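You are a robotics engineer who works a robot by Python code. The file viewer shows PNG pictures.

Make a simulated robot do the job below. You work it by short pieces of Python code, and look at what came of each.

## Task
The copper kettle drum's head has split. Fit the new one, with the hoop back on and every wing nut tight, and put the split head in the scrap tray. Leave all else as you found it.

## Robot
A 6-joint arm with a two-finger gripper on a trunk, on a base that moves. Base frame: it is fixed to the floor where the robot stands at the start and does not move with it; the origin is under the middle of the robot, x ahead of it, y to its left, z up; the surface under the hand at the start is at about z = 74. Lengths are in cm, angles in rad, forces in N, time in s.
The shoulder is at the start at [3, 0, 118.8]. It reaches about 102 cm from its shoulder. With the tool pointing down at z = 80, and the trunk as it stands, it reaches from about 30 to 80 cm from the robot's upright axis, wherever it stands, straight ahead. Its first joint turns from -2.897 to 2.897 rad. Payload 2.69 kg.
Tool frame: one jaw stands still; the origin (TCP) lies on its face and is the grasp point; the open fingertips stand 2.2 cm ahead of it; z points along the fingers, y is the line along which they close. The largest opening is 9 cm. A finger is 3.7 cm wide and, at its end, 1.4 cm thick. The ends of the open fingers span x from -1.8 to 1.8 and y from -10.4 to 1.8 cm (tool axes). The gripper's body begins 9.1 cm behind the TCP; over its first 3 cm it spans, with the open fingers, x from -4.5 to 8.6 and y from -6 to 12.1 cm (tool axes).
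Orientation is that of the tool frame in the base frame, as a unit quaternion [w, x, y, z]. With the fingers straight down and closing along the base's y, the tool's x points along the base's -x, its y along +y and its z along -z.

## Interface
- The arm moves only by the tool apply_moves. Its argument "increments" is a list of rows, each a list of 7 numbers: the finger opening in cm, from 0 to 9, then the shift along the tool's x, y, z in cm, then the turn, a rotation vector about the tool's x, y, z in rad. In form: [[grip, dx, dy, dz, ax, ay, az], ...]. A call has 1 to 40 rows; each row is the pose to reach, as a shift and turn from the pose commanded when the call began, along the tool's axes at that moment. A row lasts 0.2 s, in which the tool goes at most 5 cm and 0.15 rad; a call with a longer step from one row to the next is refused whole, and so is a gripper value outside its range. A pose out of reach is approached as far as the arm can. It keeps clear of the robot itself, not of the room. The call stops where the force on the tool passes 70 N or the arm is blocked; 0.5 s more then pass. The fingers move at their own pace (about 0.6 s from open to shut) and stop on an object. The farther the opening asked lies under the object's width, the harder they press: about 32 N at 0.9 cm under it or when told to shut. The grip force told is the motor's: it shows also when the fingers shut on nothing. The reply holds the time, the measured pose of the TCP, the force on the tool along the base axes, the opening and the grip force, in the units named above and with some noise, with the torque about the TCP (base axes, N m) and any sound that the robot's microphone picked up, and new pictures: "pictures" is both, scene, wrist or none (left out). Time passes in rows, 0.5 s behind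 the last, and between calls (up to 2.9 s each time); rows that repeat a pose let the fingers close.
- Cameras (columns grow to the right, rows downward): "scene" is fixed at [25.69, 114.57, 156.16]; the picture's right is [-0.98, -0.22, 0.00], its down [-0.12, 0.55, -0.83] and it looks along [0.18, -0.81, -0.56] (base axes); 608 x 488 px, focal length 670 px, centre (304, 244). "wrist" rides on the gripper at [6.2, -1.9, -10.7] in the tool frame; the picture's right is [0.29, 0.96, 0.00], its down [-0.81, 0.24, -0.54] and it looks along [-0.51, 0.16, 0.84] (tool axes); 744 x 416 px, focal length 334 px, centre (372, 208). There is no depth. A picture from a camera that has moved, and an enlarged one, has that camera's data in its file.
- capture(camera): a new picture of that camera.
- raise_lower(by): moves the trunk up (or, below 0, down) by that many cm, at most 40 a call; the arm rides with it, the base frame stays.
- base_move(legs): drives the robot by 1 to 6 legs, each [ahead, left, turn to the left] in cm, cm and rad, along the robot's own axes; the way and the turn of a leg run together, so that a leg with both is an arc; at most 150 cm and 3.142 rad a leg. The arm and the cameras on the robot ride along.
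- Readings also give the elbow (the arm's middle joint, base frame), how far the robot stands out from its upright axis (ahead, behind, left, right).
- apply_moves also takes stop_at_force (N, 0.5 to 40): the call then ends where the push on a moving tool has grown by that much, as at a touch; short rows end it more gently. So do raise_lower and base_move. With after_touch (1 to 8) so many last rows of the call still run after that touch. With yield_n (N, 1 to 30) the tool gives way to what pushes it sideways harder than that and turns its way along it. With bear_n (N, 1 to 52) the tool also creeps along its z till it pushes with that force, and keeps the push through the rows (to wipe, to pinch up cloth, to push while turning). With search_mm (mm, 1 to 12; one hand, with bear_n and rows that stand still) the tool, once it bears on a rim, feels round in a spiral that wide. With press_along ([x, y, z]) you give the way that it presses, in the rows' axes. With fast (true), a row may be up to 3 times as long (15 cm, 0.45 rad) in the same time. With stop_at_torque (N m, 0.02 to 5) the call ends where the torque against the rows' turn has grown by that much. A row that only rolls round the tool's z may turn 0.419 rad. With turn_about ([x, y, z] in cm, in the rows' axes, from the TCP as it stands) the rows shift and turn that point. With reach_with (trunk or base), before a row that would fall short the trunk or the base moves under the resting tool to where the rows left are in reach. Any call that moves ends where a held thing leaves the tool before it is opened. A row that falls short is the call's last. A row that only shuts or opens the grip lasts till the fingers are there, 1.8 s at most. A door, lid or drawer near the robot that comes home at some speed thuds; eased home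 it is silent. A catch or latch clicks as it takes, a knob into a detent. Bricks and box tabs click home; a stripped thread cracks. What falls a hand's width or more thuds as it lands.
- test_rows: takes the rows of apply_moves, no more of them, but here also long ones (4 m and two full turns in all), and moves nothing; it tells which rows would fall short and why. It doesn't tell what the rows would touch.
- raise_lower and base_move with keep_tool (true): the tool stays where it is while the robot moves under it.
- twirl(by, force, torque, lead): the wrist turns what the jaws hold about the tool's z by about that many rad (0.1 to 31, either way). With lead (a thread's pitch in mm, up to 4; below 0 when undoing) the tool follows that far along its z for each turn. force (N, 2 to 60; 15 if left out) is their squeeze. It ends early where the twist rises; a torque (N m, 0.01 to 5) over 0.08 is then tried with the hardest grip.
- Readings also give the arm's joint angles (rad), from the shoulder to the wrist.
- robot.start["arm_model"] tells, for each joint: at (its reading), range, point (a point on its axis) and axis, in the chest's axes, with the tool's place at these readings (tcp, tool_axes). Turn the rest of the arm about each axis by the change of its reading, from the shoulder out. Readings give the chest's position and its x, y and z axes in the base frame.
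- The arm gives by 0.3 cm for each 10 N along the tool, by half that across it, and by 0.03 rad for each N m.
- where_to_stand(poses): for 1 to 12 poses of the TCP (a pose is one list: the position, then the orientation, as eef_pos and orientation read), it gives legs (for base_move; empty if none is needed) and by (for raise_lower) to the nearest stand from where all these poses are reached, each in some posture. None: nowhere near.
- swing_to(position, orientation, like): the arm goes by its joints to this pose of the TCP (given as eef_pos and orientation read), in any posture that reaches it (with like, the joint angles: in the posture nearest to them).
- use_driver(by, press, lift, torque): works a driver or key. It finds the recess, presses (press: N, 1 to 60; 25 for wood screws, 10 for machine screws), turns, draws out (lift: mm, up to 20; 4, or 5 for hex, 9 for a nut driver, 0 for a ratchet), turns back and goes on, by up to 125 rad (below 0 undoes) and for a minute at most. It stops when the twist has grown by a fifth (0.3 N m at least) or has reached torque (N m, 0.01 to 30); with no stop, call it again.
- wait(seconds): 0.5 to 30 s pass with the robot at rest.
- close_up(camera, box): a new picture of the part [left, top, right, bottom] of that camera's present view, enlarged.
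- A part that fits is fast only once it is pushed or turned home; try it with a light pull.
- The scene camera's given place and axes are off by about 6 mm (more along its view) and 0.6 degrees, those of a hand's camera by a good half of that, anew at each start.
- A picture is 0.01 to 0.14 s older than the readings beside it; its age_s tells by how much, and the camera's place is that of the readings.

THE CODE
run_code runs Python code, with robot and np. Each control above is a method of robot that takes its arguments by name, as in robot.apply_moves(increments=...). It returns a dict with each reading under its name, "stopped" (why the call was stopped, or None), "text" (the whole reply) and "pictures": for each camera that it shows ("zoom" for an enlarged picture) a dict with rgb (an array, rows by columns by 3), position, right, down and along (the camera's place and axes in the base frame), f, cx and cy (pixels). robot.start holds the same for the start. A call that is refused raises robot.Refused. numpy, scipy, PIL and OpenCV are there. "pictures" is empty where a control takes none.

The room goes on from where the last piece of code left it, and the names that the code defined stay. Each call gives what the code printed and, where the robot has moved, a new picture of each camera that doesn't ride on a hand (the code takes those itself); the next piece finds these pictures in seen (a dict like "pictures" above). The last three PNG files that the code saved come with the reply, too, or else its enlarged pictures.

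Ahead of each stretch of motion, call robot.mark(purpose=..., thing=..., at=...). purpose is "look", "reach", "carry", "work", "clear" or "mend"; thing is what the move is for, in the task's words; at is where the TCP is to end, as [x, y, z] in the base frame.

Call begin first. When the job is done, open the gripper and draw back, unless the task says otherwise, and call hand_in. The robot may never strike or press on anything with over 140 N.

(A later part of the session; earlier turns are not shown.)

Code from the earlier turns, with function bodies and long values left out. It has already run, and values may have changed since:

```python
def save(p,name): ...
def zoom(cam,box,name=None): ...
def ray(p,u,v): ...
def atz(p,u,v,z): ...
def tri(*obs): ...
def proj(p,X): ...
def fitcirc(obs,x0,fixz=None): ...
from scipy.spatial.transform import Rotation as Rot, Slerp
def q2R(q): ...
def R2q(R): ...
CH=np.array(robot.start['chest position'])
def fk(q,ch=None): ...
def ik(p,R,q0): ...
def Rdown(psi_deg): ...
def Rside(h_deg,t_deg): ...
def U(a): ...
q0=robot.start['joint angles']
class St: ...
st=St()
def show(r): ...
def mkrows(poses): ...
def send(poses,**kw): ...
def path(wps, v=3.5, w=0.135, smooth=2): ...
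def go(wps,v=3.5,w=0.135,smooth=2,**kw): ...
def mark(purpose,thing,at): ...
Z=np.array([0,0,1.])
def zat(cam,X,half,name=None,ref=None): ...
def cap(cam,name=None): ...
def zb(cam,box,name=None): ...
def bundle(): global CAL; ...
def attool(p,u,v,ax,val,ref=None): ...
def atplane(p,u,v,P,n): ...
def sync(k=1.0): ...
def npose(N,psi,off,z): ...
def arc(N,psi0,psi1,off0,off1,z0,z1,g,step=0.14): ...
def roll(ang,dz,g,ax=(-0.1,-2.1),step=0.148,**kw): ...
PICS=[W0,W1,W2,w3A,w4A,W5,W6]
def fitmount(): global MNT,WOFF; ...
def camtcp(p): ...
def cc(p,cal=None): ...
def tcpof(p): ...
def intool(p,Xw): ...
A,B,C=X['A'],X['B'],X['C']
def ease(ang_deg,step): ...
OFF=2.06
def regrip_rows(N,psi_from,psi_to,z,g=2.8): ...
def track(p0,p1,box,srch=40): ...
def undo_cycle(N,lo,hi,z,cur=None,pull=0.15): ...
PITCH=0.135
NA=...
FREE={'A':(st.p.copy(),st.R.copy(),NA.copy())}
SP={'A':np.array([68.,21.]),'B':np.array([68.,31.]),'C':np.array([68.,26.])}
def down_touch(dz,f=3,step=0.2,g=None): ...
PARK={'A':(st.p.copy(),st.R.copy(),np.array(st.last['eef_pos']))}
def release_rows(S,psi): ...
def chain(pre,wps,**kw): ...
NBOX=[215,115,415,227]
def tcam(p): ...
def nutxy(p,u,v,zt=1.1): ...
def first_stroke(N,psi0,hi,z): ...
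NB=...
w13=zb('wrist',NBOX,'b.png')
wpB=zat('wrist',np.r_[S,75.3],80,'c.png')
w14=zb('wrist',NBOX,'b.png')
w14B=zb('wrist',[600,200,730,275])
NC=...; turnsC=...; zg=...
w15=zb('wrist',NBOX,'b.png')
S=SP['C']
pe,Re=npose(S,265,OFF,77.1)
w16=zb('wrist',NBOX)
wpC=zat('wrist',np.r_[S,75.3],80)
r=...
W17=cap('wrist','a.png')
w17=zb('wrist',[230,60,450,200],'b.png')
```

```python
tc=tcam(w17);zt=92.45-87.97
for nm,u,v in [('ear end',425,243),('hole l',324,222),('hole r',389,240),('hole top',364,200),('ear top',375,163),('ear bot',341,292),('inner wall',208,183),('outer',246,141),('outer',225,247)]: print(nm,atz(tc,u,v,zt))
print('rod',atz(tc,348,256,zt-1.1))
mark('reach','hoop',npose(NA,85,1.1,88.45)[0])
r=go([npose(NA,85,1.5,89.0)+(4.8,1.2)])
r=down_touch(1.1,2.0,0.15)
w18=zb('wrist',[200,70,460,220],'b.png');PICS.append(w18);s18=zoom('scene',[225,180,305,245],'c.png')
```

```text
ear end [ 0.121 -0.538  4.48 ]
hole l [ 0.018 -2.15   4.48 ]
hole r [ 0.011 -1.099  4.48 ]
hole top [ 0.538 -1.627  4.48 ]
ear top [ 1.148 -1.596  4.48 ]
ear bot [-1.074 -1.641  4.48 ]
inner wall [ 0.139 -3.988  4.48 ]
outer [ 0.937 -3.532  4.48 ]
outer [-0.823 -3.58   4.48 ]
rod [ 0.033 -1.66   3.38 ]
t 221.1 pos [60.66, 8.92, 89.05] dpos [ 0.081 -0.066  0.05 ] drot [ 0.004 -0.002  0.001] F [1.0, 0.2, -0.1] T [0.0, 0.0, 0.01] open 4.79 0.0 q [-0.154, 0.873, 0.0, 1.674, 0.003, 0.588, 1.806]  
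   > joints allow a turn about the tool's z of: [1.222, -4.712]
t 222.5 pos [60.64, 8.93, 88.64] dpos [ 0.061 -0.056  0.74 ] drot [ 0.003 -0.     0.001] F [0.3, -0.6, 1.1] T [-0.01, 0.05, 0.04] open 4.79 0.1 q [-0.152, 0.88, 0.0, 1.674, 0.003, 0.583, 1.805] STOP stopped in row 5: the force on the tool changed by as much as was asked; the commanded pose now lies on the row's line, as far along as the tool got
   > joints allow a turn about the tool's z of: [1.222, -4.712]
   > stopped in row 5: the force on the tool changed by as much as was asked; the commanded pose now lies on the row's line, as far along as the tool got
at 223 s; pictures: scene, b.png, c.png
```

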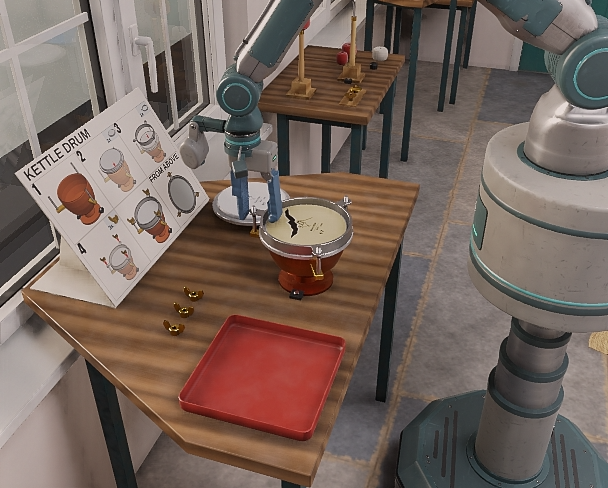

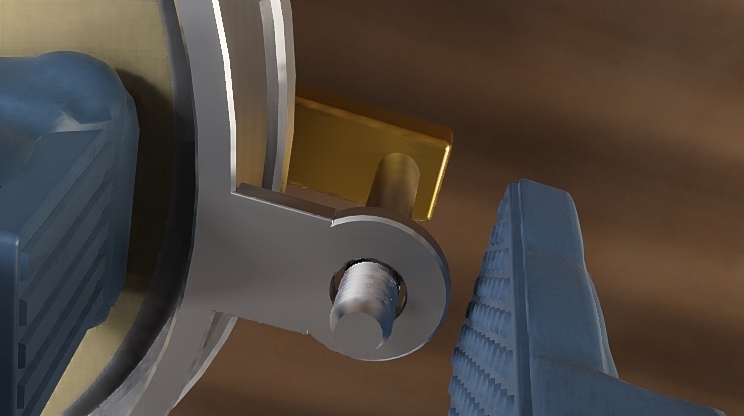

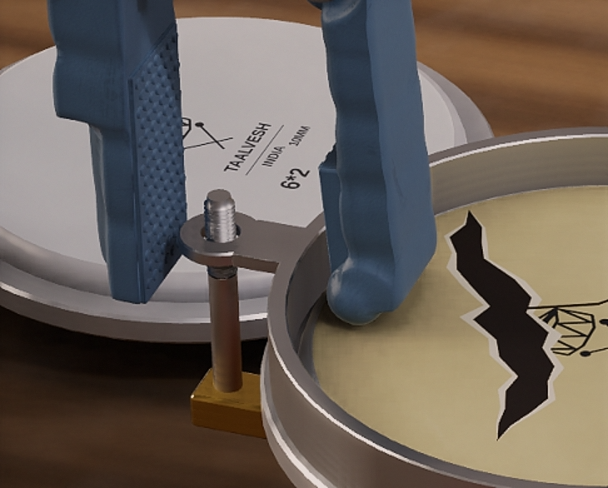

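```python
tc=tcam(w18);print(atz(tc,449,295,0.65),atz(tc,369,293,0.65))
zh=st.p[2]+0.03
mark('reach','hoop',npose(NA,85,1.05,zh)[0])
r=send([npose(NA,85,1.05,zh)+(4.4,),npose(NA,85,1.05,zh)+(2.2,)])
HBOX=[200,70,460,220]
w19=zb('wrist',HBOX,'b.png');PICS.append(w19);W19=cap('wrist','a.png');s19=zoom('scene',[245,180,365,305],'c.png')
HOOP0=(st.p.copy(),st.R.copy(),np.array(r['eef_pos']),camtcp(w19))
```

```text
[ 0.28 -0.46  0.65] [ 0.013 -1.502  0.65 ]
t 223.2 pos [60.09, 8.93, 88.62] dpos [-0.041 -0.095 -0.05 ] drot [ 0.003 -0.    -0.007] F [0.0, 0.8, 0.8] T [0.0, 0.07, 0.0] open 3.53 31.7 q [-0.154, 0.873, 0.0, 1.689, 0.005, 0.576, 1.813]  
   > joints allow a turn about the tool's z of: [1.222, -4.712]
at 223 s; pictures: scene, b.png, a.png, c.png
```

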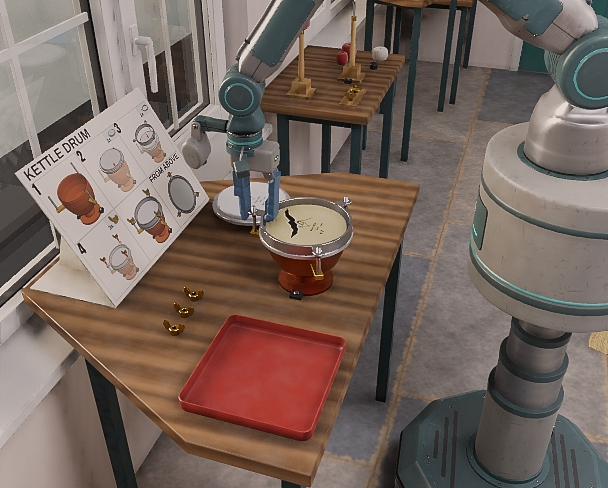

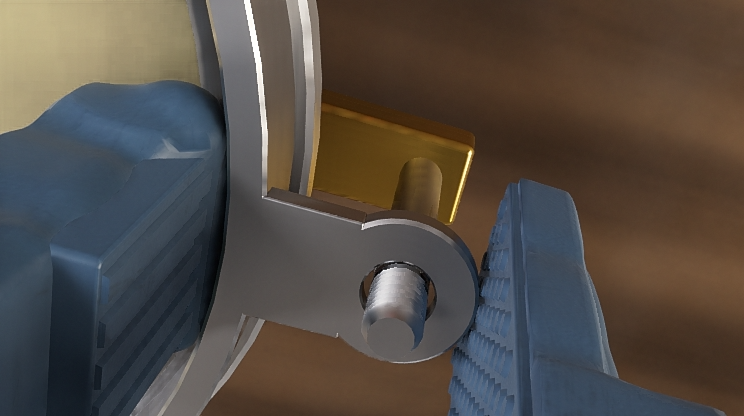

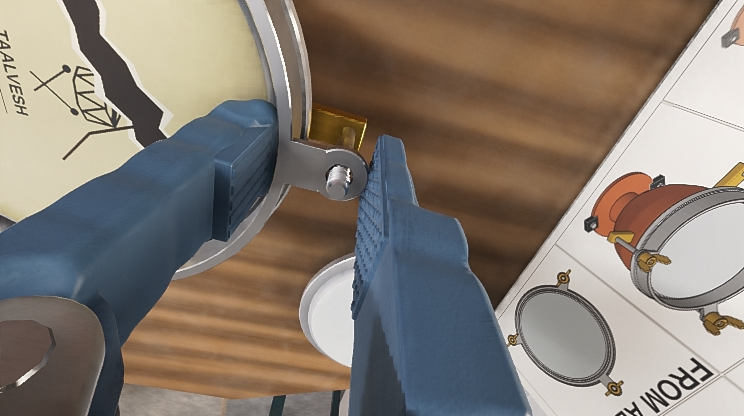

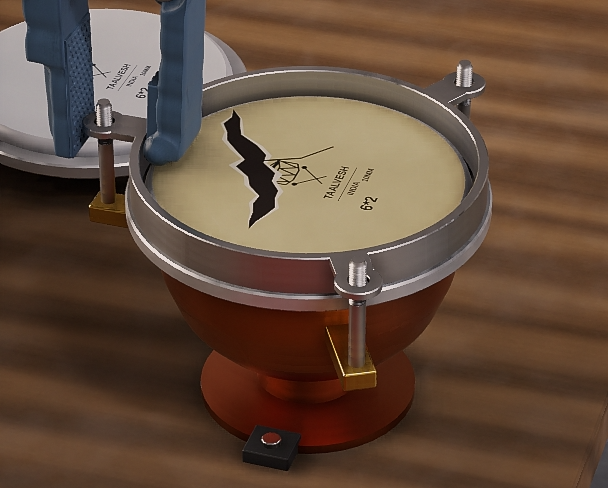

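```python
mark('carry','hoop',st.p+2.6*Z)
p=st.p.copy();r=send([(p+Z*d,st.R,2.2) for d in (0.2,0.5,0.9,1.3,1.7,2.2,2.6)],stop_at_force=12)
w20=zb('wrist',HBOX,'b.png');PICS.append(w20);s20=zoom('scene',[245,170,365,295],'c.png')
s20A=zoom('scene',[230,180,290,230]);s20B=zoom('scene',[290,215,350,275],'a.png');s20C=zoom('scene',[320,170,380,220])
```

```text
t 225.1 pos [60.07, 8.94, 91.16] dpos [-0.061 -0.085 -0.11 ] drot [ 0.001 -0.001 -0.007] F [-2.1, 0.3, -2.4] T [0.01, -0.13, -0.21] open 3.47 32.1 q [-0.155, 0.822, 0.0, 1.703, 0.0, 0.611, 1.82]  
   > joints allow a turn about the tool's z of: [1.222, -4.712]
at 225 s; pictures: scene, b.png, c.png, a.png
```

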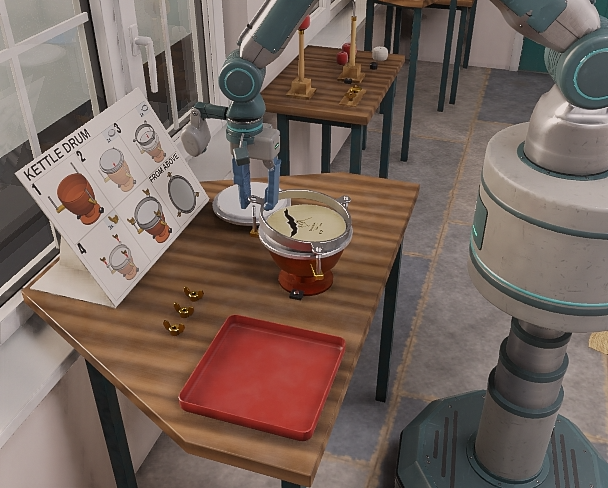

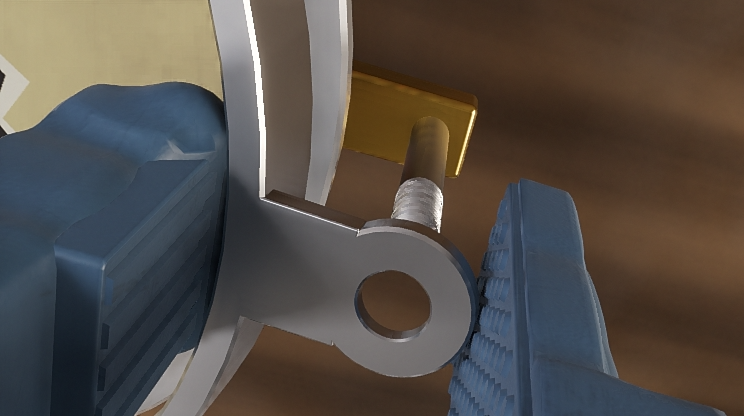

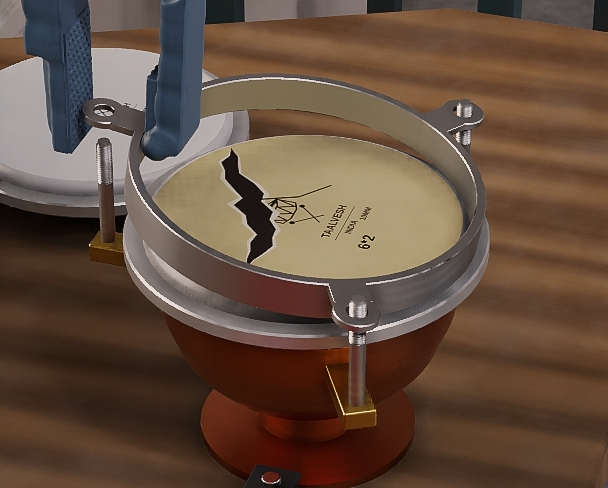

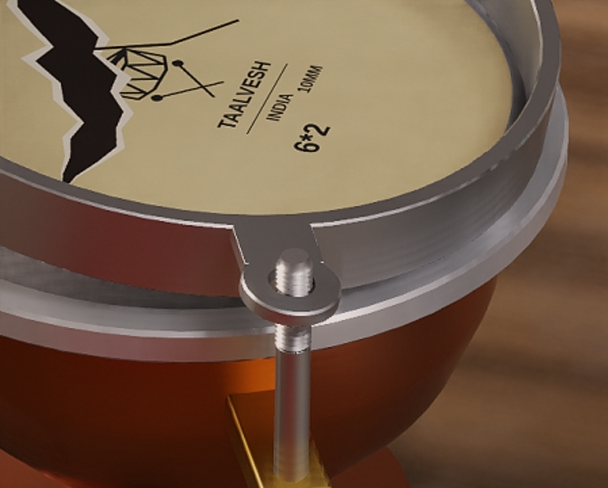

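```python
r=robot.wait(seconds=0.5);show(r)
s21=zoom('scene',[310,185,380,250],'a.png');s21C=zoom('scene',[320,170,380,220],'b.png');s21A=zoom('scene',[225,165,305,230],'c.png')
```

```text
t 225.6 pos [60.06, 8.95, 91.16] dpos [-0.071 -0.075 -0.11 ] drot [ 0.001  0.001 -0.007] F [-2.0, -0.2, -3.0] T [0.02, -0.19, -0.2] open 3.47 31.9 q [-0.155, 0.824, 0.0, 1.7, 0.0, 0.614, 1.82]  
   > mean force: [-2.26, 0.18, -2.75]
at 226 s; pictures: scene, a.png, b.png, c.png
```

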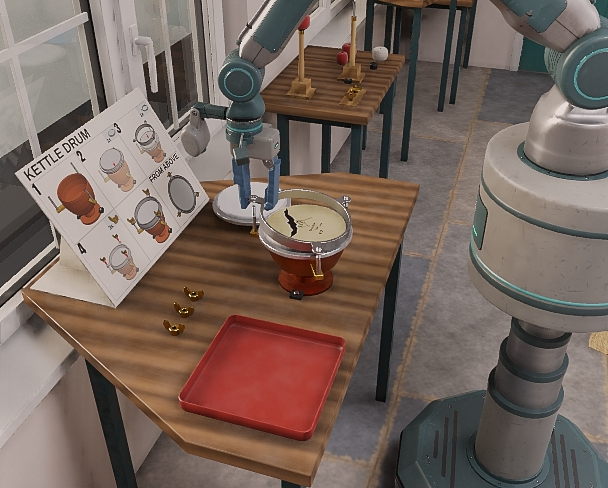

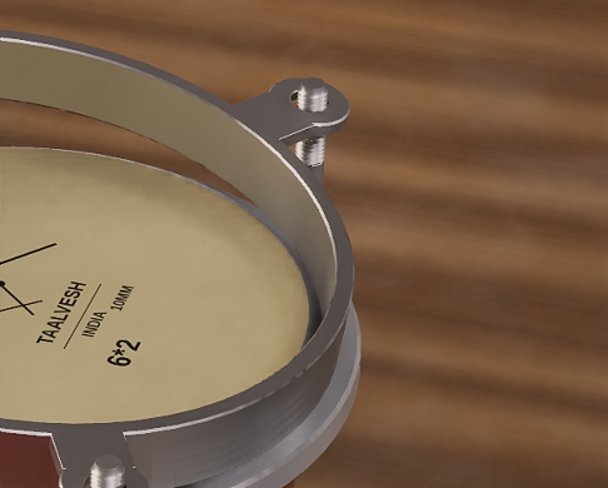

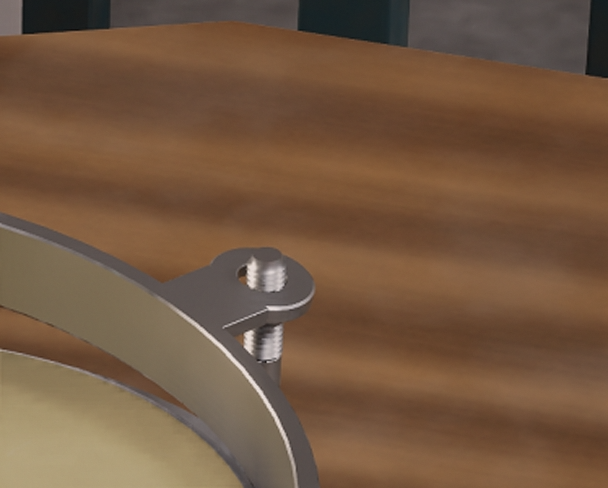

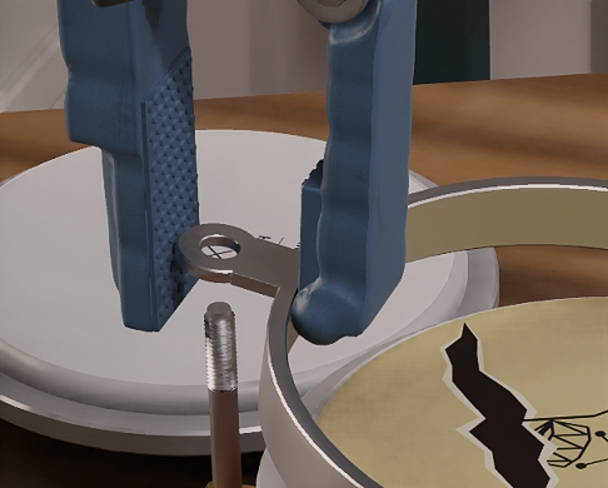

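```python
def about(p,R,c,rv):
    M=Rot.from_rotvec(rv).as_matrix();return c+M@(p-c),M@R
p0,R0=st.p.copy(),st.R.copy();c=p0+R0@np.array([0,-3.5,1.1])
rows=[]
for k in np.linspace(0,1,9)[1:]:
    p,R=about(p0,R0,c,U(85)*np.radians(7.5)*k);rows.append((p-Z*2.5*k,R,2.2))
mark('mend','hoop',rows[-1][0])
r=send(rows,stop_at_force=10)
w22=zb('wrist',HBOX,'b.png');PICS.append(w22);s22=zoom('scene',[245,180,365,305],'c.png')
```

```text
t 227.6 pos [60.19, 8.89, 88.29] dpos [-0.054 -0.125 -0.014] drot [ 0.003  0.016 -0.008] F [0.5, -0.9, 0.1] T [0.08, 0.44, -0.02] open 3.47 31.8 q [-0.14, 0.939, 0.0, 1.552, 0.051, 0.789, 1.766]  
   > joints allow a turn about the tool's z of: [1.222, -4.712]
at 228 s; pictures: scene, b.png, c.png
```

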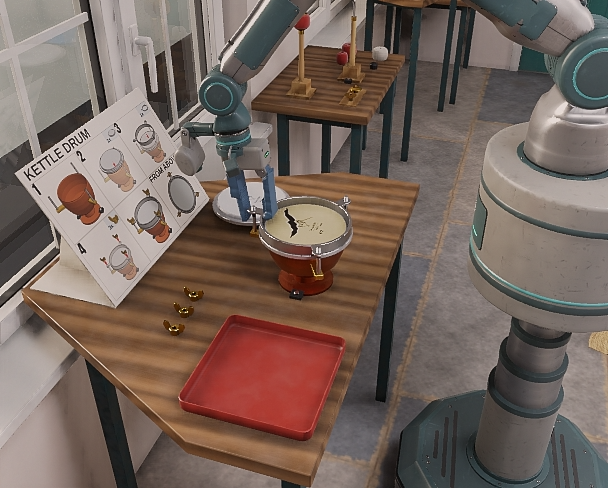

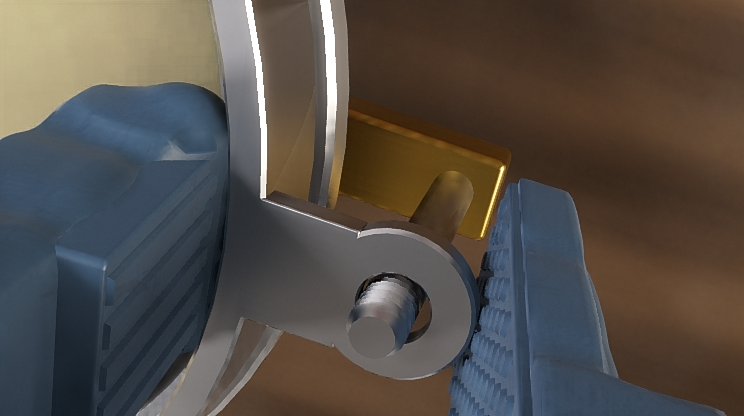

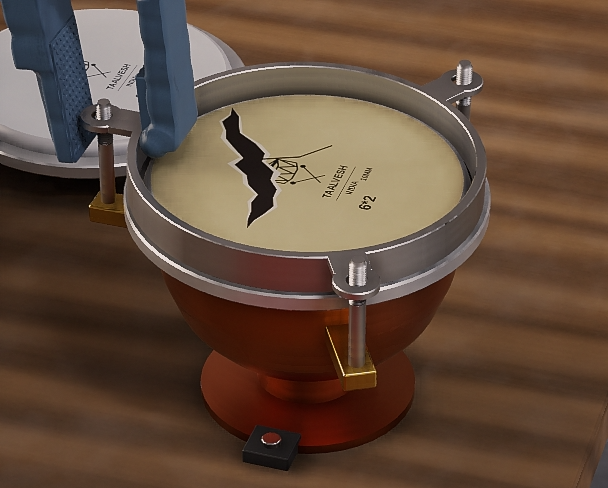

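```python
O=np.r_[(NA+NB+NC)/3,0];print(O,NA,NB,NC)
p0,R0=st.p.copy(),st.R.copy();c=p0+R0@np.array([0,-3.5,1.1])
p,R=about(p0,R0,c,U(85)*np.radians(0.6));p=p+[-0.12,0,-0.12]
O=np.array([48.5,10.05,0])
def wall(O,a,r,z,yaw=0): return np.r_[O[:2],z]+r*U(a),Rdown(a+90+yaw)
mark('mend','hoop',wall(O,295,8.95,91.2)[0])
pre=[(p,R,2.2),(p,R,4.6),(p+[0.3,0,0.2],R,4.6)]
r=send(chain(pre,[(p+[0.4,0,4.0],Rdown(85),4.6,2),wall(O,295,8.95,92.3)+(1.3,),wall(O,295,8.95,90.7)+(1.3,1)]))
w23=zb('wrist',HBOX,'b.png');PICS.append(w23);s23=zoom('scene',[250,160,340,235],'c.png');W23=cap('wrist','a.png')
```

```text
[48.505 10.105  0.   ] [59.084  9.117] [44.044 19.75 ] [42.386  1.448]
t 232.2 pos [52.26, 1.87, 90.56] dpos [-0.022 -0.069 -0.14 ] drot [ 0.007 -0.003 -0.003] F [-0.5, 0.5, 0.4] T [-0.02, 0.0, 0.01] open 1.42 0.2 q [-0.037, 0.714, 0.0, 1.995, 0.01, 0.428, 2.737]  
   > joints allow a turn about the tool's z of: [0.175, -5.76]
at 232 s; pictures: scene, b.png, c.png, a.png
```

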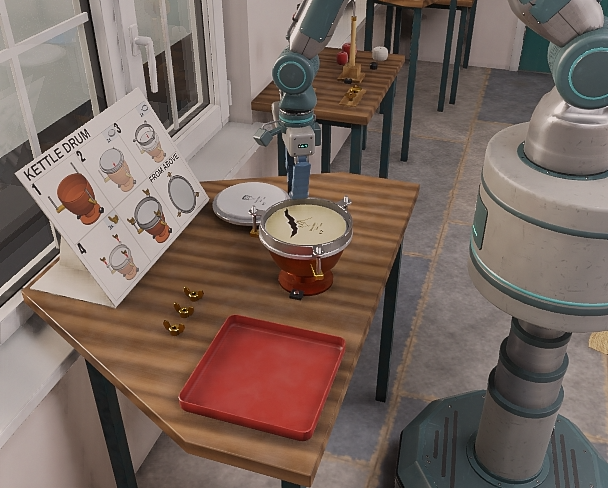

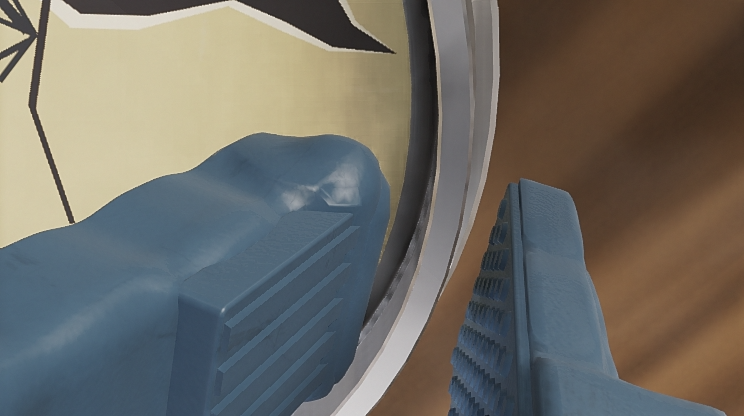

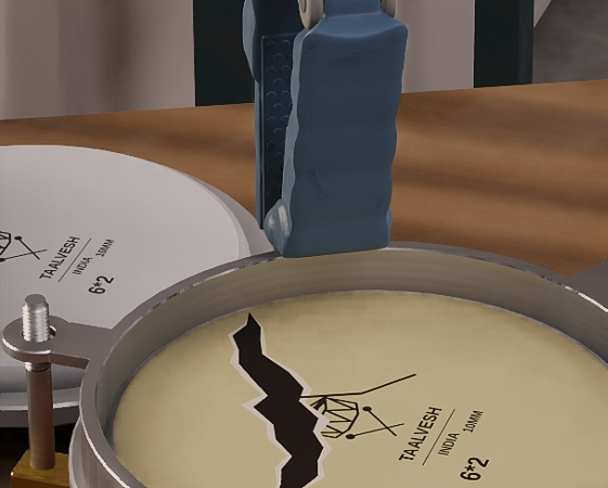

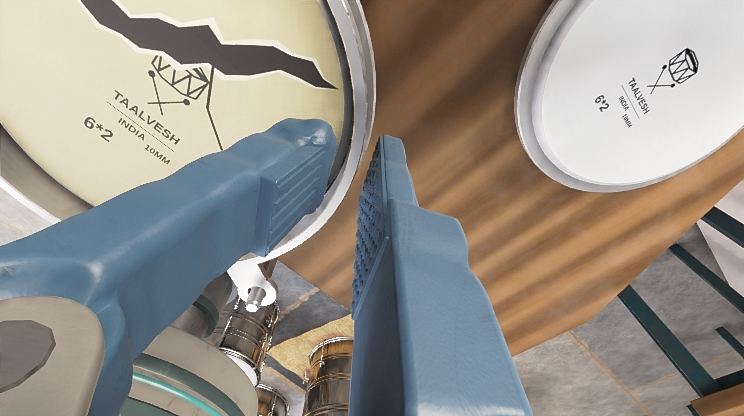

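```python
tc=tcam(w23);zt=90.6-87.97
print(camtcp(w23))
for nm,u,v in [('out',470,100),('out',466,190),('out',447,270),('out',410,355),('in',437,100),('in',434,190),('in',412,280),('in',365,370)]: print(nm,atz(tc,u,v,zt))
print('flange',atz(tc,498,100,zt+2.1),atz(tc,482,190,zt+2.1))
w23H=zb('wrist',[490,0,744,210],'a.png');w23L=zb('wrist',[580,35,720,135],'b.png');w23C=zb('wrist',[195,250,315,320],'c.png')
```

```text
[52.335  2.034 90.652]
out [ 2.334 -0.762  2.63 ]
out [ 1.039 -0.464  2.63 ]
out [-0.303 -0.402  2.63 ]
out [-1.964 -0.595  2.63 ]
in [ 2.205 -1.208  2.63 ]
in [ 0.908 -0.92   2.63 ]
in [-0.622 -0.886  2.63 ]
in [-2.454 -1.248  2.63 ]
flange [ 1.891 -0.19   4.73 ] [ 0.338 -0.019  4.73 ]
at 232 s; pictures: a.png, b.png, c.png
```

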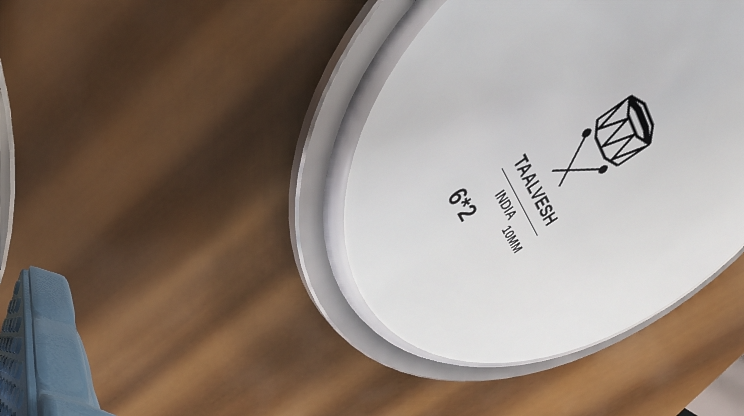

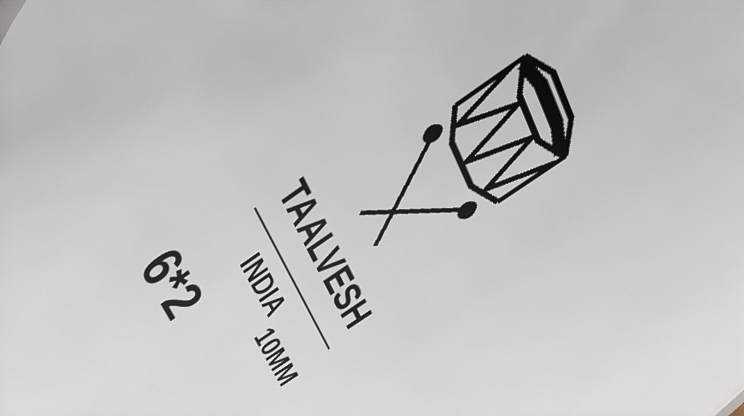

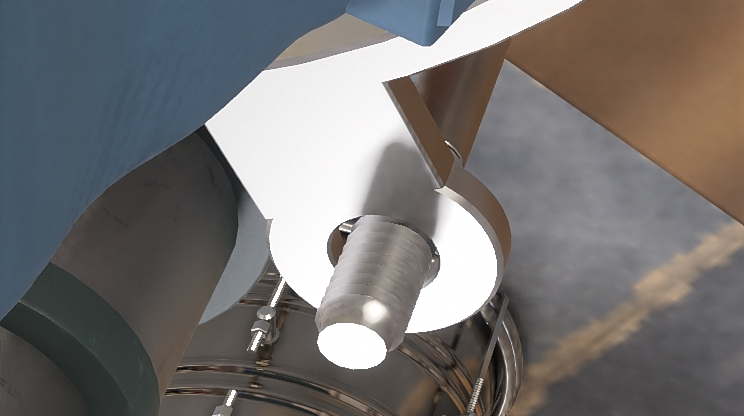

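```python
p=st.p+st.R@np.array([-0.15,-0.27,0]);R=st.R.copy()
mark('reach','hoop',[p[0],p[1],88.3])
r=send([(p-0.1*Z,R,1.3),(p-0.9*Z,R,1.3),(p-1.7*Z,R,1.3),(p-2.0*Z,R,1.0)],stop_at_force=5)
if not r['stopped']: r=down_touch(0.8,2.0,0.12)
w24=zb('wrist',HBOX,'b.png');PICS.append(w24);s24=zoom('scene',[250,160,340,235],'c.png')
```

```text
t 233.8 pos [52.19, 2.15, 88.5] dpos [ 0.158  0.03  -0.2  ] drot [ 0.007 -0.003 -0.003] F [-0.5, 0.6, -0.2] T [0.0, 0.0, -0.02] open 0.88 0.1 q [-0.04, 0.754, 0.0, 1.993, 0.01, 0.389, 2.738]  
   > joints allow a turn about the tool's z of: [0.175, -5.76]
t 235.3 pos [52.0, 2.06, 88.24] dpos [-0.032 -0.06   0.34 ] drot [ 0.007 -0.003 -0.003] F [0.4, 0.4, 1.0] T [-0.02, 0.01, 0.01] open 0.88 0.0 q [-0.042, 0.763, 0.0, 1.991, 0.012, 0.382, 2.738] STOP stopped in row 5: the force on the tool changed by as much as was asked; the commanded pose now lies on the row's line, as far along as the tool got
   > joints allow a turn about the tool's z of: [0.175, -5.76]
   > stopped in row 5: the force on the tool changed by as much as was asked; the commanded pose now lies on the row's line, as far along as the tool got
at 235 s; pictures: scene, b.png, c.png
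```

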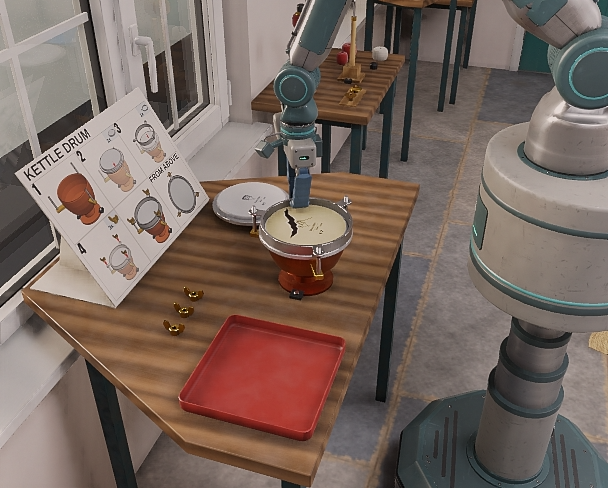

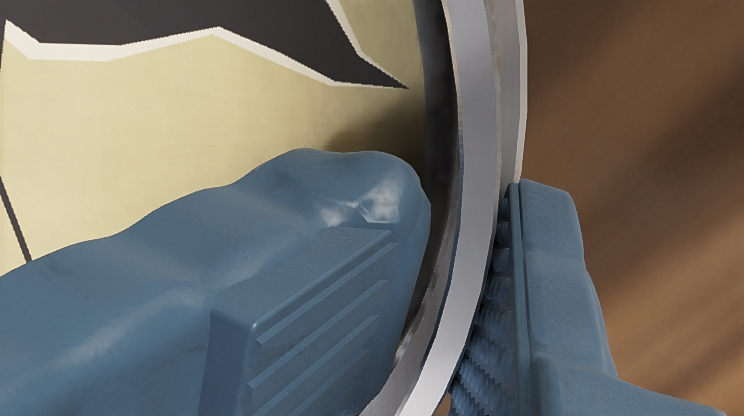

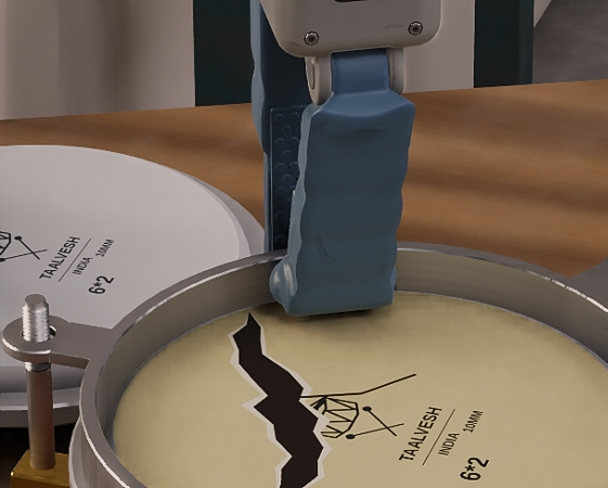

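```python
tc=tcam(w24);print([atz(tc,u,v,0.27) for u,v in [(499,150),(492,240),(465,340)]])
p=st.p+st.R@np.array([0,-0.07,0]);R=st.R.copy()
r=send([(p,R,1.0),(p,R,0.0)])
HOOP0=(st.p.copy(),st.R.copy(),np.array(r['eef_pos']))
CBOX=[170,270,310,350]
w25=zb('wrist',HBOX);w25C=zb('wrist',CBOX);PICS.append(w25)
EB={'A':[230,180,290,230],'B':[290,215,350,275],'C':[320,170,380,220]}
E0={k:zoom('scene',b) for k,b in EB.items()}
mark('carry','hoop',st.p+0.7*Z)
r=send([(p+Z*d,R,0.0) for d in (0.2,0.45,0.7)],stop_at_force=12)
w26=zb('wrist',HBOX,'b.png');w26C=zb('wrist',CBOX,'a.png');PICS.append(w26);s26=zoom('scene',[245,180,365,305],'c.png')
```

```text
[array([ 2.5 , -0.42,  0.27]), array([ 1.368, -0.177,  0.27 ]), array([-0.122, -0.12 ,  0.27 ])]
t 236.1 pos [52.01, 2.06, 88.23] dpos [ 0.007 -0.123 -0.01 ] drot [ 0.    -0.002 -0.005] F [0.1, 0.9, -0.3] T [-0.23, -0.04, -0.1] open 0.54 31.2 q [-0.044, 0.763, 0.0, 1.993, -0.002, 0.38, 2.758]  
   > joints allow a turn about the tool's z of: [0.175, -5.76]
t 237.1 pos [52.11, 2.24, 88.78] dpos [ 0.107  0.057 -0.16 ] drot [-0.005 -0.005 -0.009] F [0.4, -1.8, -4.5] T [-0.32, -0.14, -0.16] open 0.54 31.8 q [-0.047, 0.749, 0.0, 1.998, -0.017, 0.387, 2.777]  
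   > joints allow a turn about the tool's z of: [0.175, -5.76]
at 237 s; pictures: scene, b.png, a.png, c.png
```

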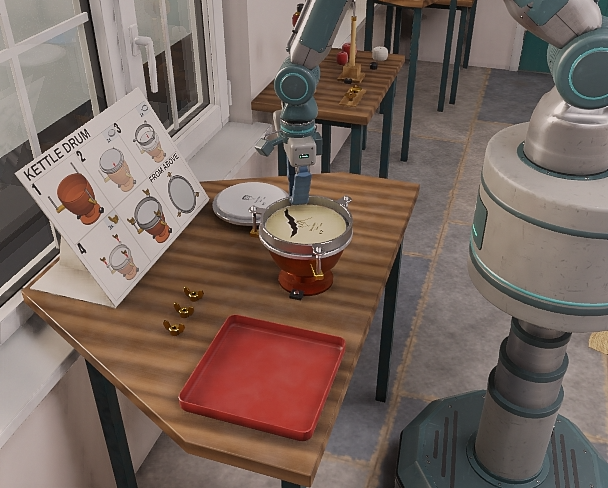

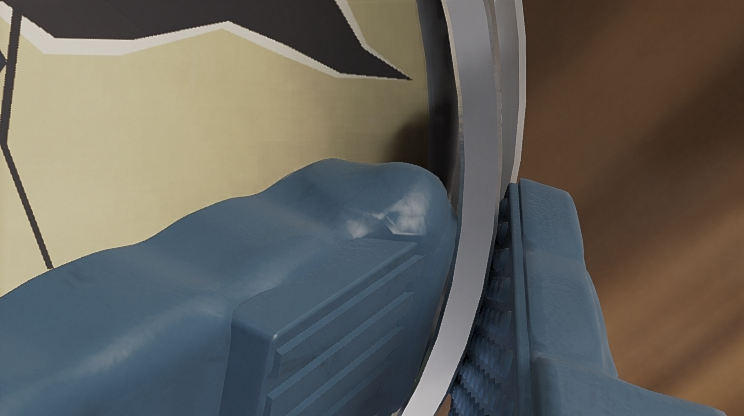

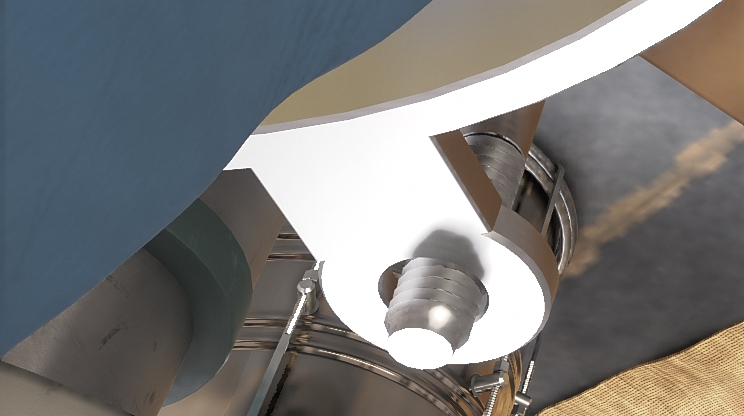

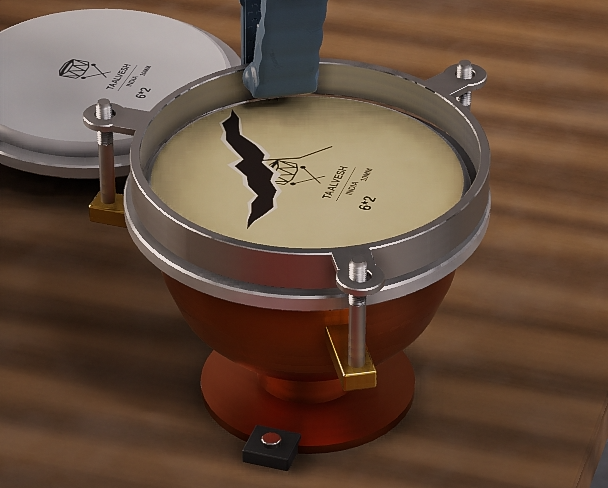

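```python
E1={k:zoom('scene',b) for k,b in EB.items()}
HP=np.array([42.5,-14.5,0]);dH=HP-O
p=st.p.copy();R=st.R.copy()
pe=p+dH;pe[2]=77.3
mark('carry','hoop',[pe[0],pe[1],76.3])
r=send([(p+Z*d+np.array([0,-0.03,0]),R,0.0) for d in (0.4,0.9,1.4,1.9)],stop_at_force=8)
assert not r['stopped'] and abs(r['opening']-0.54)<0.06
E2={k:zoom('scene',b) for k,b in EB.items()};w27C=zb('wrist',CBOX);HOOP2=(st.p.copy(),st.R.copy(),np.array(r['eef_pos']));PICS.append(w27C)
assert r['contact_force'][2]<-3 and r['wrist_torque'][0]<-0.25
q1=st.p+2.2*Z
r=go([(q1,None,None,1.5),(q1+dH*0.15+0.6*Z,None,None),(q1+dH*0.95,None,None),(pe+10*Z,None,None),(pe+2*Z,None,None),(pe,None,None,1.0)],v=2.5,smooth=3)
w28C=zb('wrist',CBOX,'a.png');PICS.append(w28C);s28=zoom('scene',[245,165,385,305],'c.png');W28=cap('wrist','b.png')
```

```text
t 238.5 pos [52.03, 2.02, 90.71] dpos [ 0.027 -0.133 -0.13 ] drot [ 0.001 -0.006 -0.003] F [0.4, 0.3, -4.3] T [-0.34, -0.1, 0.01] open 0.54 31.1 q [-0.042, 0.705, 0.0, 2.004, 0.005, 0.424, 2.744]  
   > joints allow a turn about the tool's z of: [0.175, -5.76]
t 243.8 pos [45.97, -22.44, 77.19] dpos [-0.033 -0.073 -0.11 ] drot [ 0.003 -0.005 -0.005] F [0.1, 0.3, -3.3] T [-0.37, -0.17, -0.02] open 0.54 31.8 q [0.485, 1.009, 0.0, 1.925, 0.03, 0.201, 2.194]  
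   > joints allow a turn about the tool's z of: [0.698, -5.236]
at 244 s; pictures: scene, a.png, c.png, b.png
```

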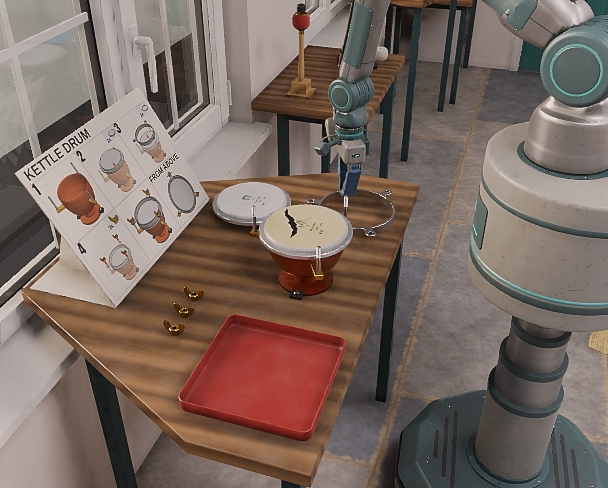

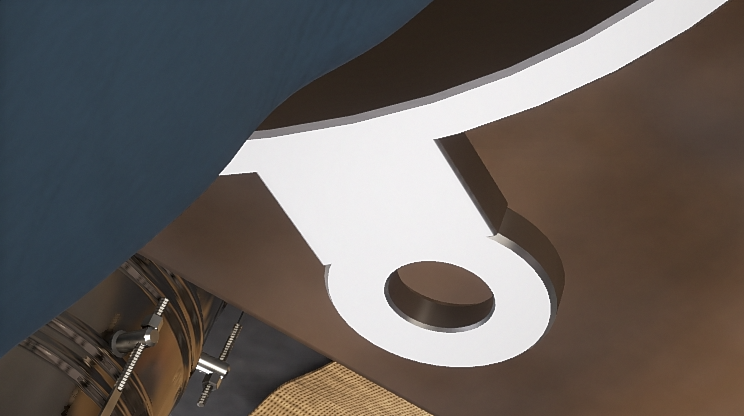

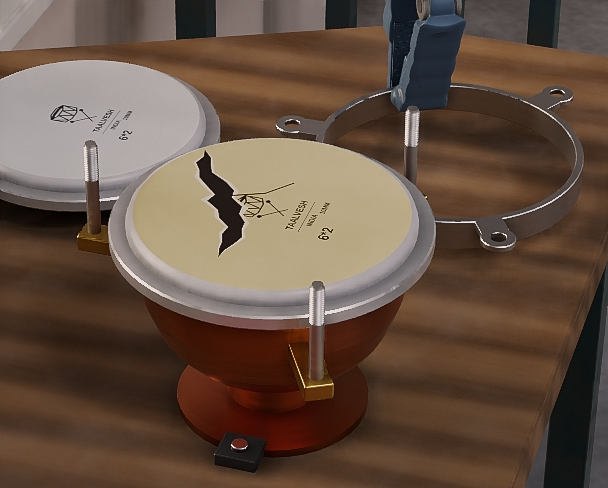

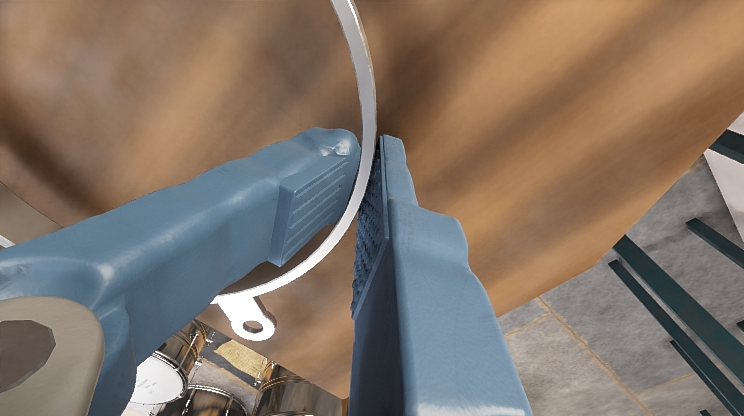

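```python
r=down_touch(1.5,4.5,0.15)
assert r['stopped']
HOOPP=(st.p.copy(),st.R.copy(),np.array(r['eef_pos']));w29C=zb('wrist',CBOX);w29=zb('wrist',HBOX);PICS.append(w29)
p=st.p.copy();R=st.R.copy();p2=p+R@np.array([0,0.35,0])
mark('clear','hoop',p2+5*Z)
r=send(chain([(p,R,1.6),(p2+0.1*Z,R,1.6)],[(p2+5*Z,R,2.0,2.5)]))
W30=cap('wrist','a.png');w30C=zb('wrist',[215,215,355,295]);PICS.append(W30);s30=zoom('scene',[300,180,420,260],'c.png')
CH0=CH.copy()
OH=np.array([48.5,10.05,86.8]);NH=np.array([66.1,-11.3,77.95]);TR=np.array([49.3,37.3,74.3])
for dz in (0,-8,-12):
    CH=CH0+dz*Z;print(dz)
    for nm,p,R,g in [('old pre',OH+14*U(140),Rside(-40,0),[-1,1.3,0,2,1.7,-1.5,1.7]),('old',OH+9*U(140),Rside(-40,0),[-1,1.3,0,2,1.7,-1.5,1.7]),
      ('tray',TR+7*U(135)+5*Z,Rside(-45,12),[-1,1.3,0,1.5,1.7,-1.5,1.7]),('tray2',TR+7*U(135)+3.5*Z,Rside(-45,30),[-1,1.3,0,1.5,1.7,-1.5,1.7]),
      ('tray175',TR+8*U(175)+5*Z,Rside(-5,15),[-1,1.3,0,1.5,1.7,-1.5,1.7]),
      ('new240',NH+13*U(240)+Z,Rside(60,15),[.7,1.3,0,1.3,-1.7,-1.5,2]),('new220',NH+13*U(220)+Z,Rside(40,15),[.7,1.3,0,1.3,-1.7,-1.5,2]),
      ('newdrum',OH+9*U(270),Rside(90,0),[.7,1.3,0,1.6,-2,-1.5,1.7]),('hoop',HOOPP[0],HOOPP[1],st.last['joint angles']),('C',np.r_[NC,95],Rdown(180),q0)]:
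        print(' ',nm,*ik(p,R,g))
CH=CH0.copy()
```

```text
t 246.2 pos [45.97, -22.38, 76.16] dpos [-0.033 -0.013  0.36 ] drot [ 0.003 -0.005 -0.003] F [0.5, -0.1, -4.0] T [-0.28, -0.15, 0.01] open 0.54 30.9 q [0.483, 1.031, 0.0, 1.915, 0.033, 0.19, 2.192] STOP stopped in row 10: the force on the tool changed by as much as was asked; the commanded pose now lies on the row's line, as far along as the tool got
   > joints allow a turn about the tool's z of: [0.698, -5.236]
   > stopped in row 10: the force on the tool changed by as much as was asked; the commanded pose now lies on the row's line, as far along as the tool got
t 248.0 pos [46.06, -22.57, 81.09] dpos [-0.091  0.114 -0.07 ] drot [ 0.007 -0.003 -0.001] F [0.2, 0.1, 0.3] T [-0.01, 0.01, -0.02] open 2.02 0.0 q [0.489, 0.92, 0.0, 1.955, 0.026, 0.265, 2.194]  
   > joints allow a turn about the tool's z of: [0.698, -5.236]
0
  old pre [-1.123  1.338  0.     1.969  1.818 -1.53   1.731] 2.202322812140696e-14
  old [-0.992  1.34   0.     1.992  1.688 -1.548  1.76 ] 4.4059627695625755e-11
  tray [-1.17   1.598  0.     0.981  2.006 -1.591  1.054] 2.0442284475716354e-14
  tray2 [-1.131  1.441  0.     1.18   2.124 -1.279  1.06 ] 2.986938662537484e-14
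  tray175 [-1.204  1.371  0.     1.814  1.28  -1.321  1.614] 1.933636003215527e-14
  new240 [ 0.756  1.54   0.     1.107 -1.898 -1.448  2.055] 6.687414443196152e-11
  new220 [ 0.771  1.404  0.     1.607 -1.504 -1.298  1.706] 1.9169217784748492e-14
  newdrum [ 0.464  1.372  0.     1.598 -2.029 -1.647  1.724] 9.507947871579177e-12
  hoop [0.48  1.044 0.    1.896 0.    0.202 2.225] 2.2311795276355558e-14
  C [-0.037  0.498  0.     2.295  0.     0.349  0.037] 1.792072981000258e-14
-8
  old pre [-1.123  1.134  0.     2.122  1.82  -1.543  1.681] 7.304671167436588e-14
  old [-0.992  1.135  0.     2.146  1.689 -1.554  1.708] 5.943471610152548e-14
  tray [-1.17   1.398  0.     1.188  2.006 -1.588  1.06 ] 4.3324006928711426e-14
  tray2 [-1.131  1.26   0.     1.331  2.132 -1.295  1.033] 3.1627490039009876e-14
  tray175 [-1.204  1.174  0.     1.969  1.291 -1.309  1.572] 2.7954391333900728e-14
  new240 [ 0.756  1.347  0.     1.292 -1.899 -1.451  2.062] 2.8318043230874758e-14
  new220 [ 0.771  1.213  0.     1.763 -1.514 -1.296  1.742] 3.6278029531673493e-14
  newdrum [ 0.464  1.183  0.     1.746 -2.026 -1.666  1.762] 1.3995357501760932e-11
  hoop [0.48  0.858 0.    1.974 0.    0.309 2.225] 8.158754161972845e-15
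  C [-0.037  0.307  0.     2.271  0.     0.563  0.037] 2.6384262092215274e-14
-12
  old pre [-1.123  1.028  0.     2.183  1.821 -1.554  1.639] 1.5334025562731307e-11
  old [-0.992  1.028  0.     2.208  1.69  -1.56   1.664] 3.403370027004613e-12
  tray [-1.17   1.307  0.     1.264  2.006 -1.594  1.046] 3.918292522056592e-14
  tray2 [-1.131  1.176  0.     1.386  2.138 -1.311  1.008] 5.2039986664164344e-14
  tray175 [-1.204  1.074  0.     2.031  1.3   -1.299  1.534] 2.1862732617470187e-14
  new240 [ 0.756  1.258  0.     1.361 -1.901 -1.457  2.081] 4.15016733885901e-14
  new220 [ 0.771  1.119  0.     1.825 -1.523 -1.294  1.775] 2.6791554038015642e-14
  newdrum [ 0.464  1.09   0.     1.803 -2.023 -1.681  1.794] 8.396293218178363e-11
  hoop [0.48  0.767 0.    1.998 0.    0.376 2.225] 2.986432849645526e-14
  C [-0.037  0.224  0.     2.242  0.     0.675  0.037] 1.535560490662817e-14
at 248 s; pictures: scene, a.png, c.png
```

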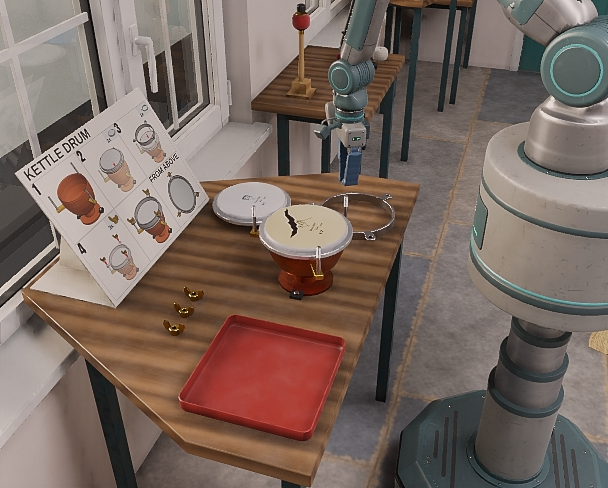

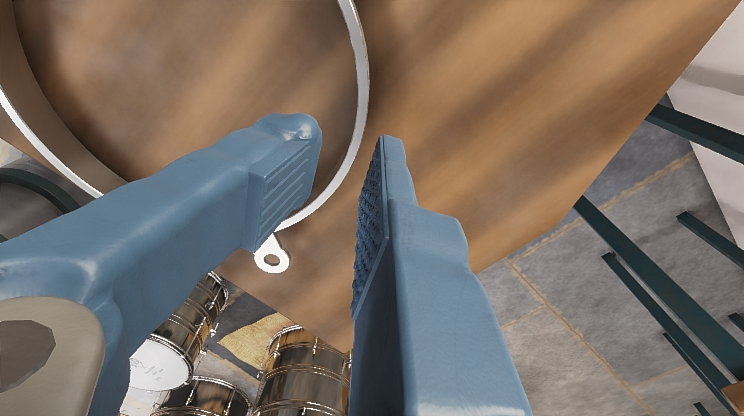

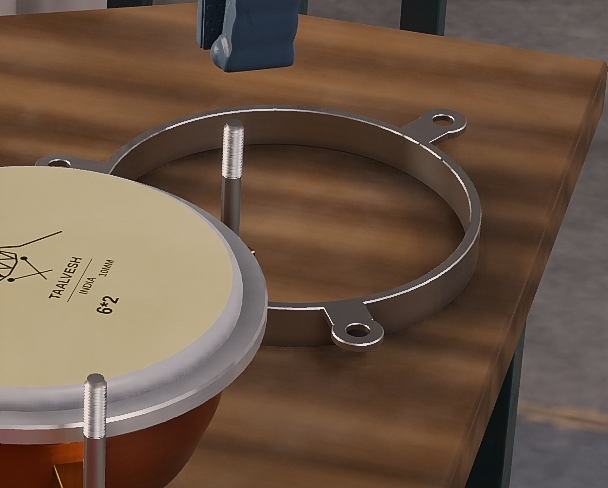

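```python
BODY=np.array([[x,y,z] for x in(-1.9,1.9) for y,z in[(0,2.2),(1.3,2.2),(-3,1.8),(-5,1.5),(2.3,-3),(-6,-6)]]+[[x,y,z] for x in(-3,3) for y in(-6.4,3.6) for z in(-9,-14)]+[[8.6,y,z] for y in(-4,0) for z in(-9.1,-13)]+[[x,y,z] for x in(-4.5,4.5) for y in (6,12.1) for z in(-9.1,-18)])
def clear(p,R):
    P=p+BODY@R.T;rr=np.linalg.norm(P[:,:2]-O[:2],axis=1)
    dd=np.hypot(np.maximum(rr-11,0),np.maximum(P[:,2]-89.2,0)).min()
    w=p-23.8*R[:,2]
    return round(dd,1),round(P[:,2].min()-74,1),round(np.hypot(w[0],w[1]),1)
qs=np.array(st.last['joint angles'])
for pt,Rt in [(OH+15*U(140)+12*Z,Rside(-40,0)),(OH+12*U(120)+14*Z,Rside(-30,0))]:
    qe,_=ik(pt,Rt,[-1,1.3,0,2,1.7,-1.5,1.7]);print(qe)
    for k in np.linspace(0,1,11):
        p,R=fk(qs+(qe-qs)*k);print(p,clear(p,R))
```

```text
[-1.148  1.029  0.     2.176  1.846 -1.554  1.632]
[ 45.839 -22.575  81.428] (np.float64(14.7), np.float64(5.2), np.float64(51.1))
[ 51.523 -15.906  80.895] (np.float64(7.7), np.float64(4.5), np.float64(50.3))
[55.514 -9.442 80.865] (np.float64(1.4), np.float64(4.0), np.float64(49.5))
[57.824 -3.436 81.28 ] (np.float64(0.0), np.float64(3.8), np.float64(48.5))
[58.527  1.932 82.135] (np.float64(0.0), np.float64(4.1), np.float64(47.5))
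[57.745  6.559 83.47 ] (np.float64(0.0), np.float64(4.9), np.float64(46.4))
[55.632 10.419 85.349] (np.float64(0.0), np.float64(6.3), np.float64(45.2))
[52.354 13.551 87.83 ] (np.float64(0.0), np.float64(8.5), np.float64(43.9))
[48.071 16.054 90.937] (np.float64(0.0), np.float64(11.5), np.float64(42.6))
[42.92  18.056 94.632] (np.float64(0.1), np.float64(15.3), np.float64(41.2))
[37.009 19.692 98.8  ] (np.float64(5.3), np.float64(18.4), np.float64(39.7))
[-1.043  0.974  0.     2.229  1.567 -1.571  1.632]
[ 45.839 -22.575  81.428] (np.float64(14.7), np.float64(5.2), np.float64(51.1))
[ 51.264 -16.449  81.095] (np.float64(8.2), np.float64(4.7), np.float64(50.2))
[ 55.241 -10.434  81.292] (np.float64(2.2), np.float64(4.4), np.float64(49.2))
[57.775 -4.743 81.973] (np.float64(0.0), np.float64(4.4), np.float64(48.2))
[58.922  0.47  83.124] (np.float64(0.0), np.float64(5.0), np.float64(47.1))
[58.776  5.114 84.761] (np.float64(0.0), np.float64(6.1), np.float64(45.9))
[57.449  9.162 86.914] (np.float64(0.0), np.float64(7.8), np.float64(44.7))
[55.059 12.64  89.614] (np.float64(0.0), np.float64(10.3), np.float64(43.4))
[51.717 15.616 92.863] (np.float64(0.0), np.float64(13.4), np.float64(42.0))
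[47.509 18.184 96.624] (np.float64(2.1), np.float64(17.3), np.float64(40.5))
[ 42.5    20.442 100.8  ] (np.float64(6.6), np.float64(20.4), np.float64(39.1))
at 248 s; pictures: none, as the robot has not moved
```

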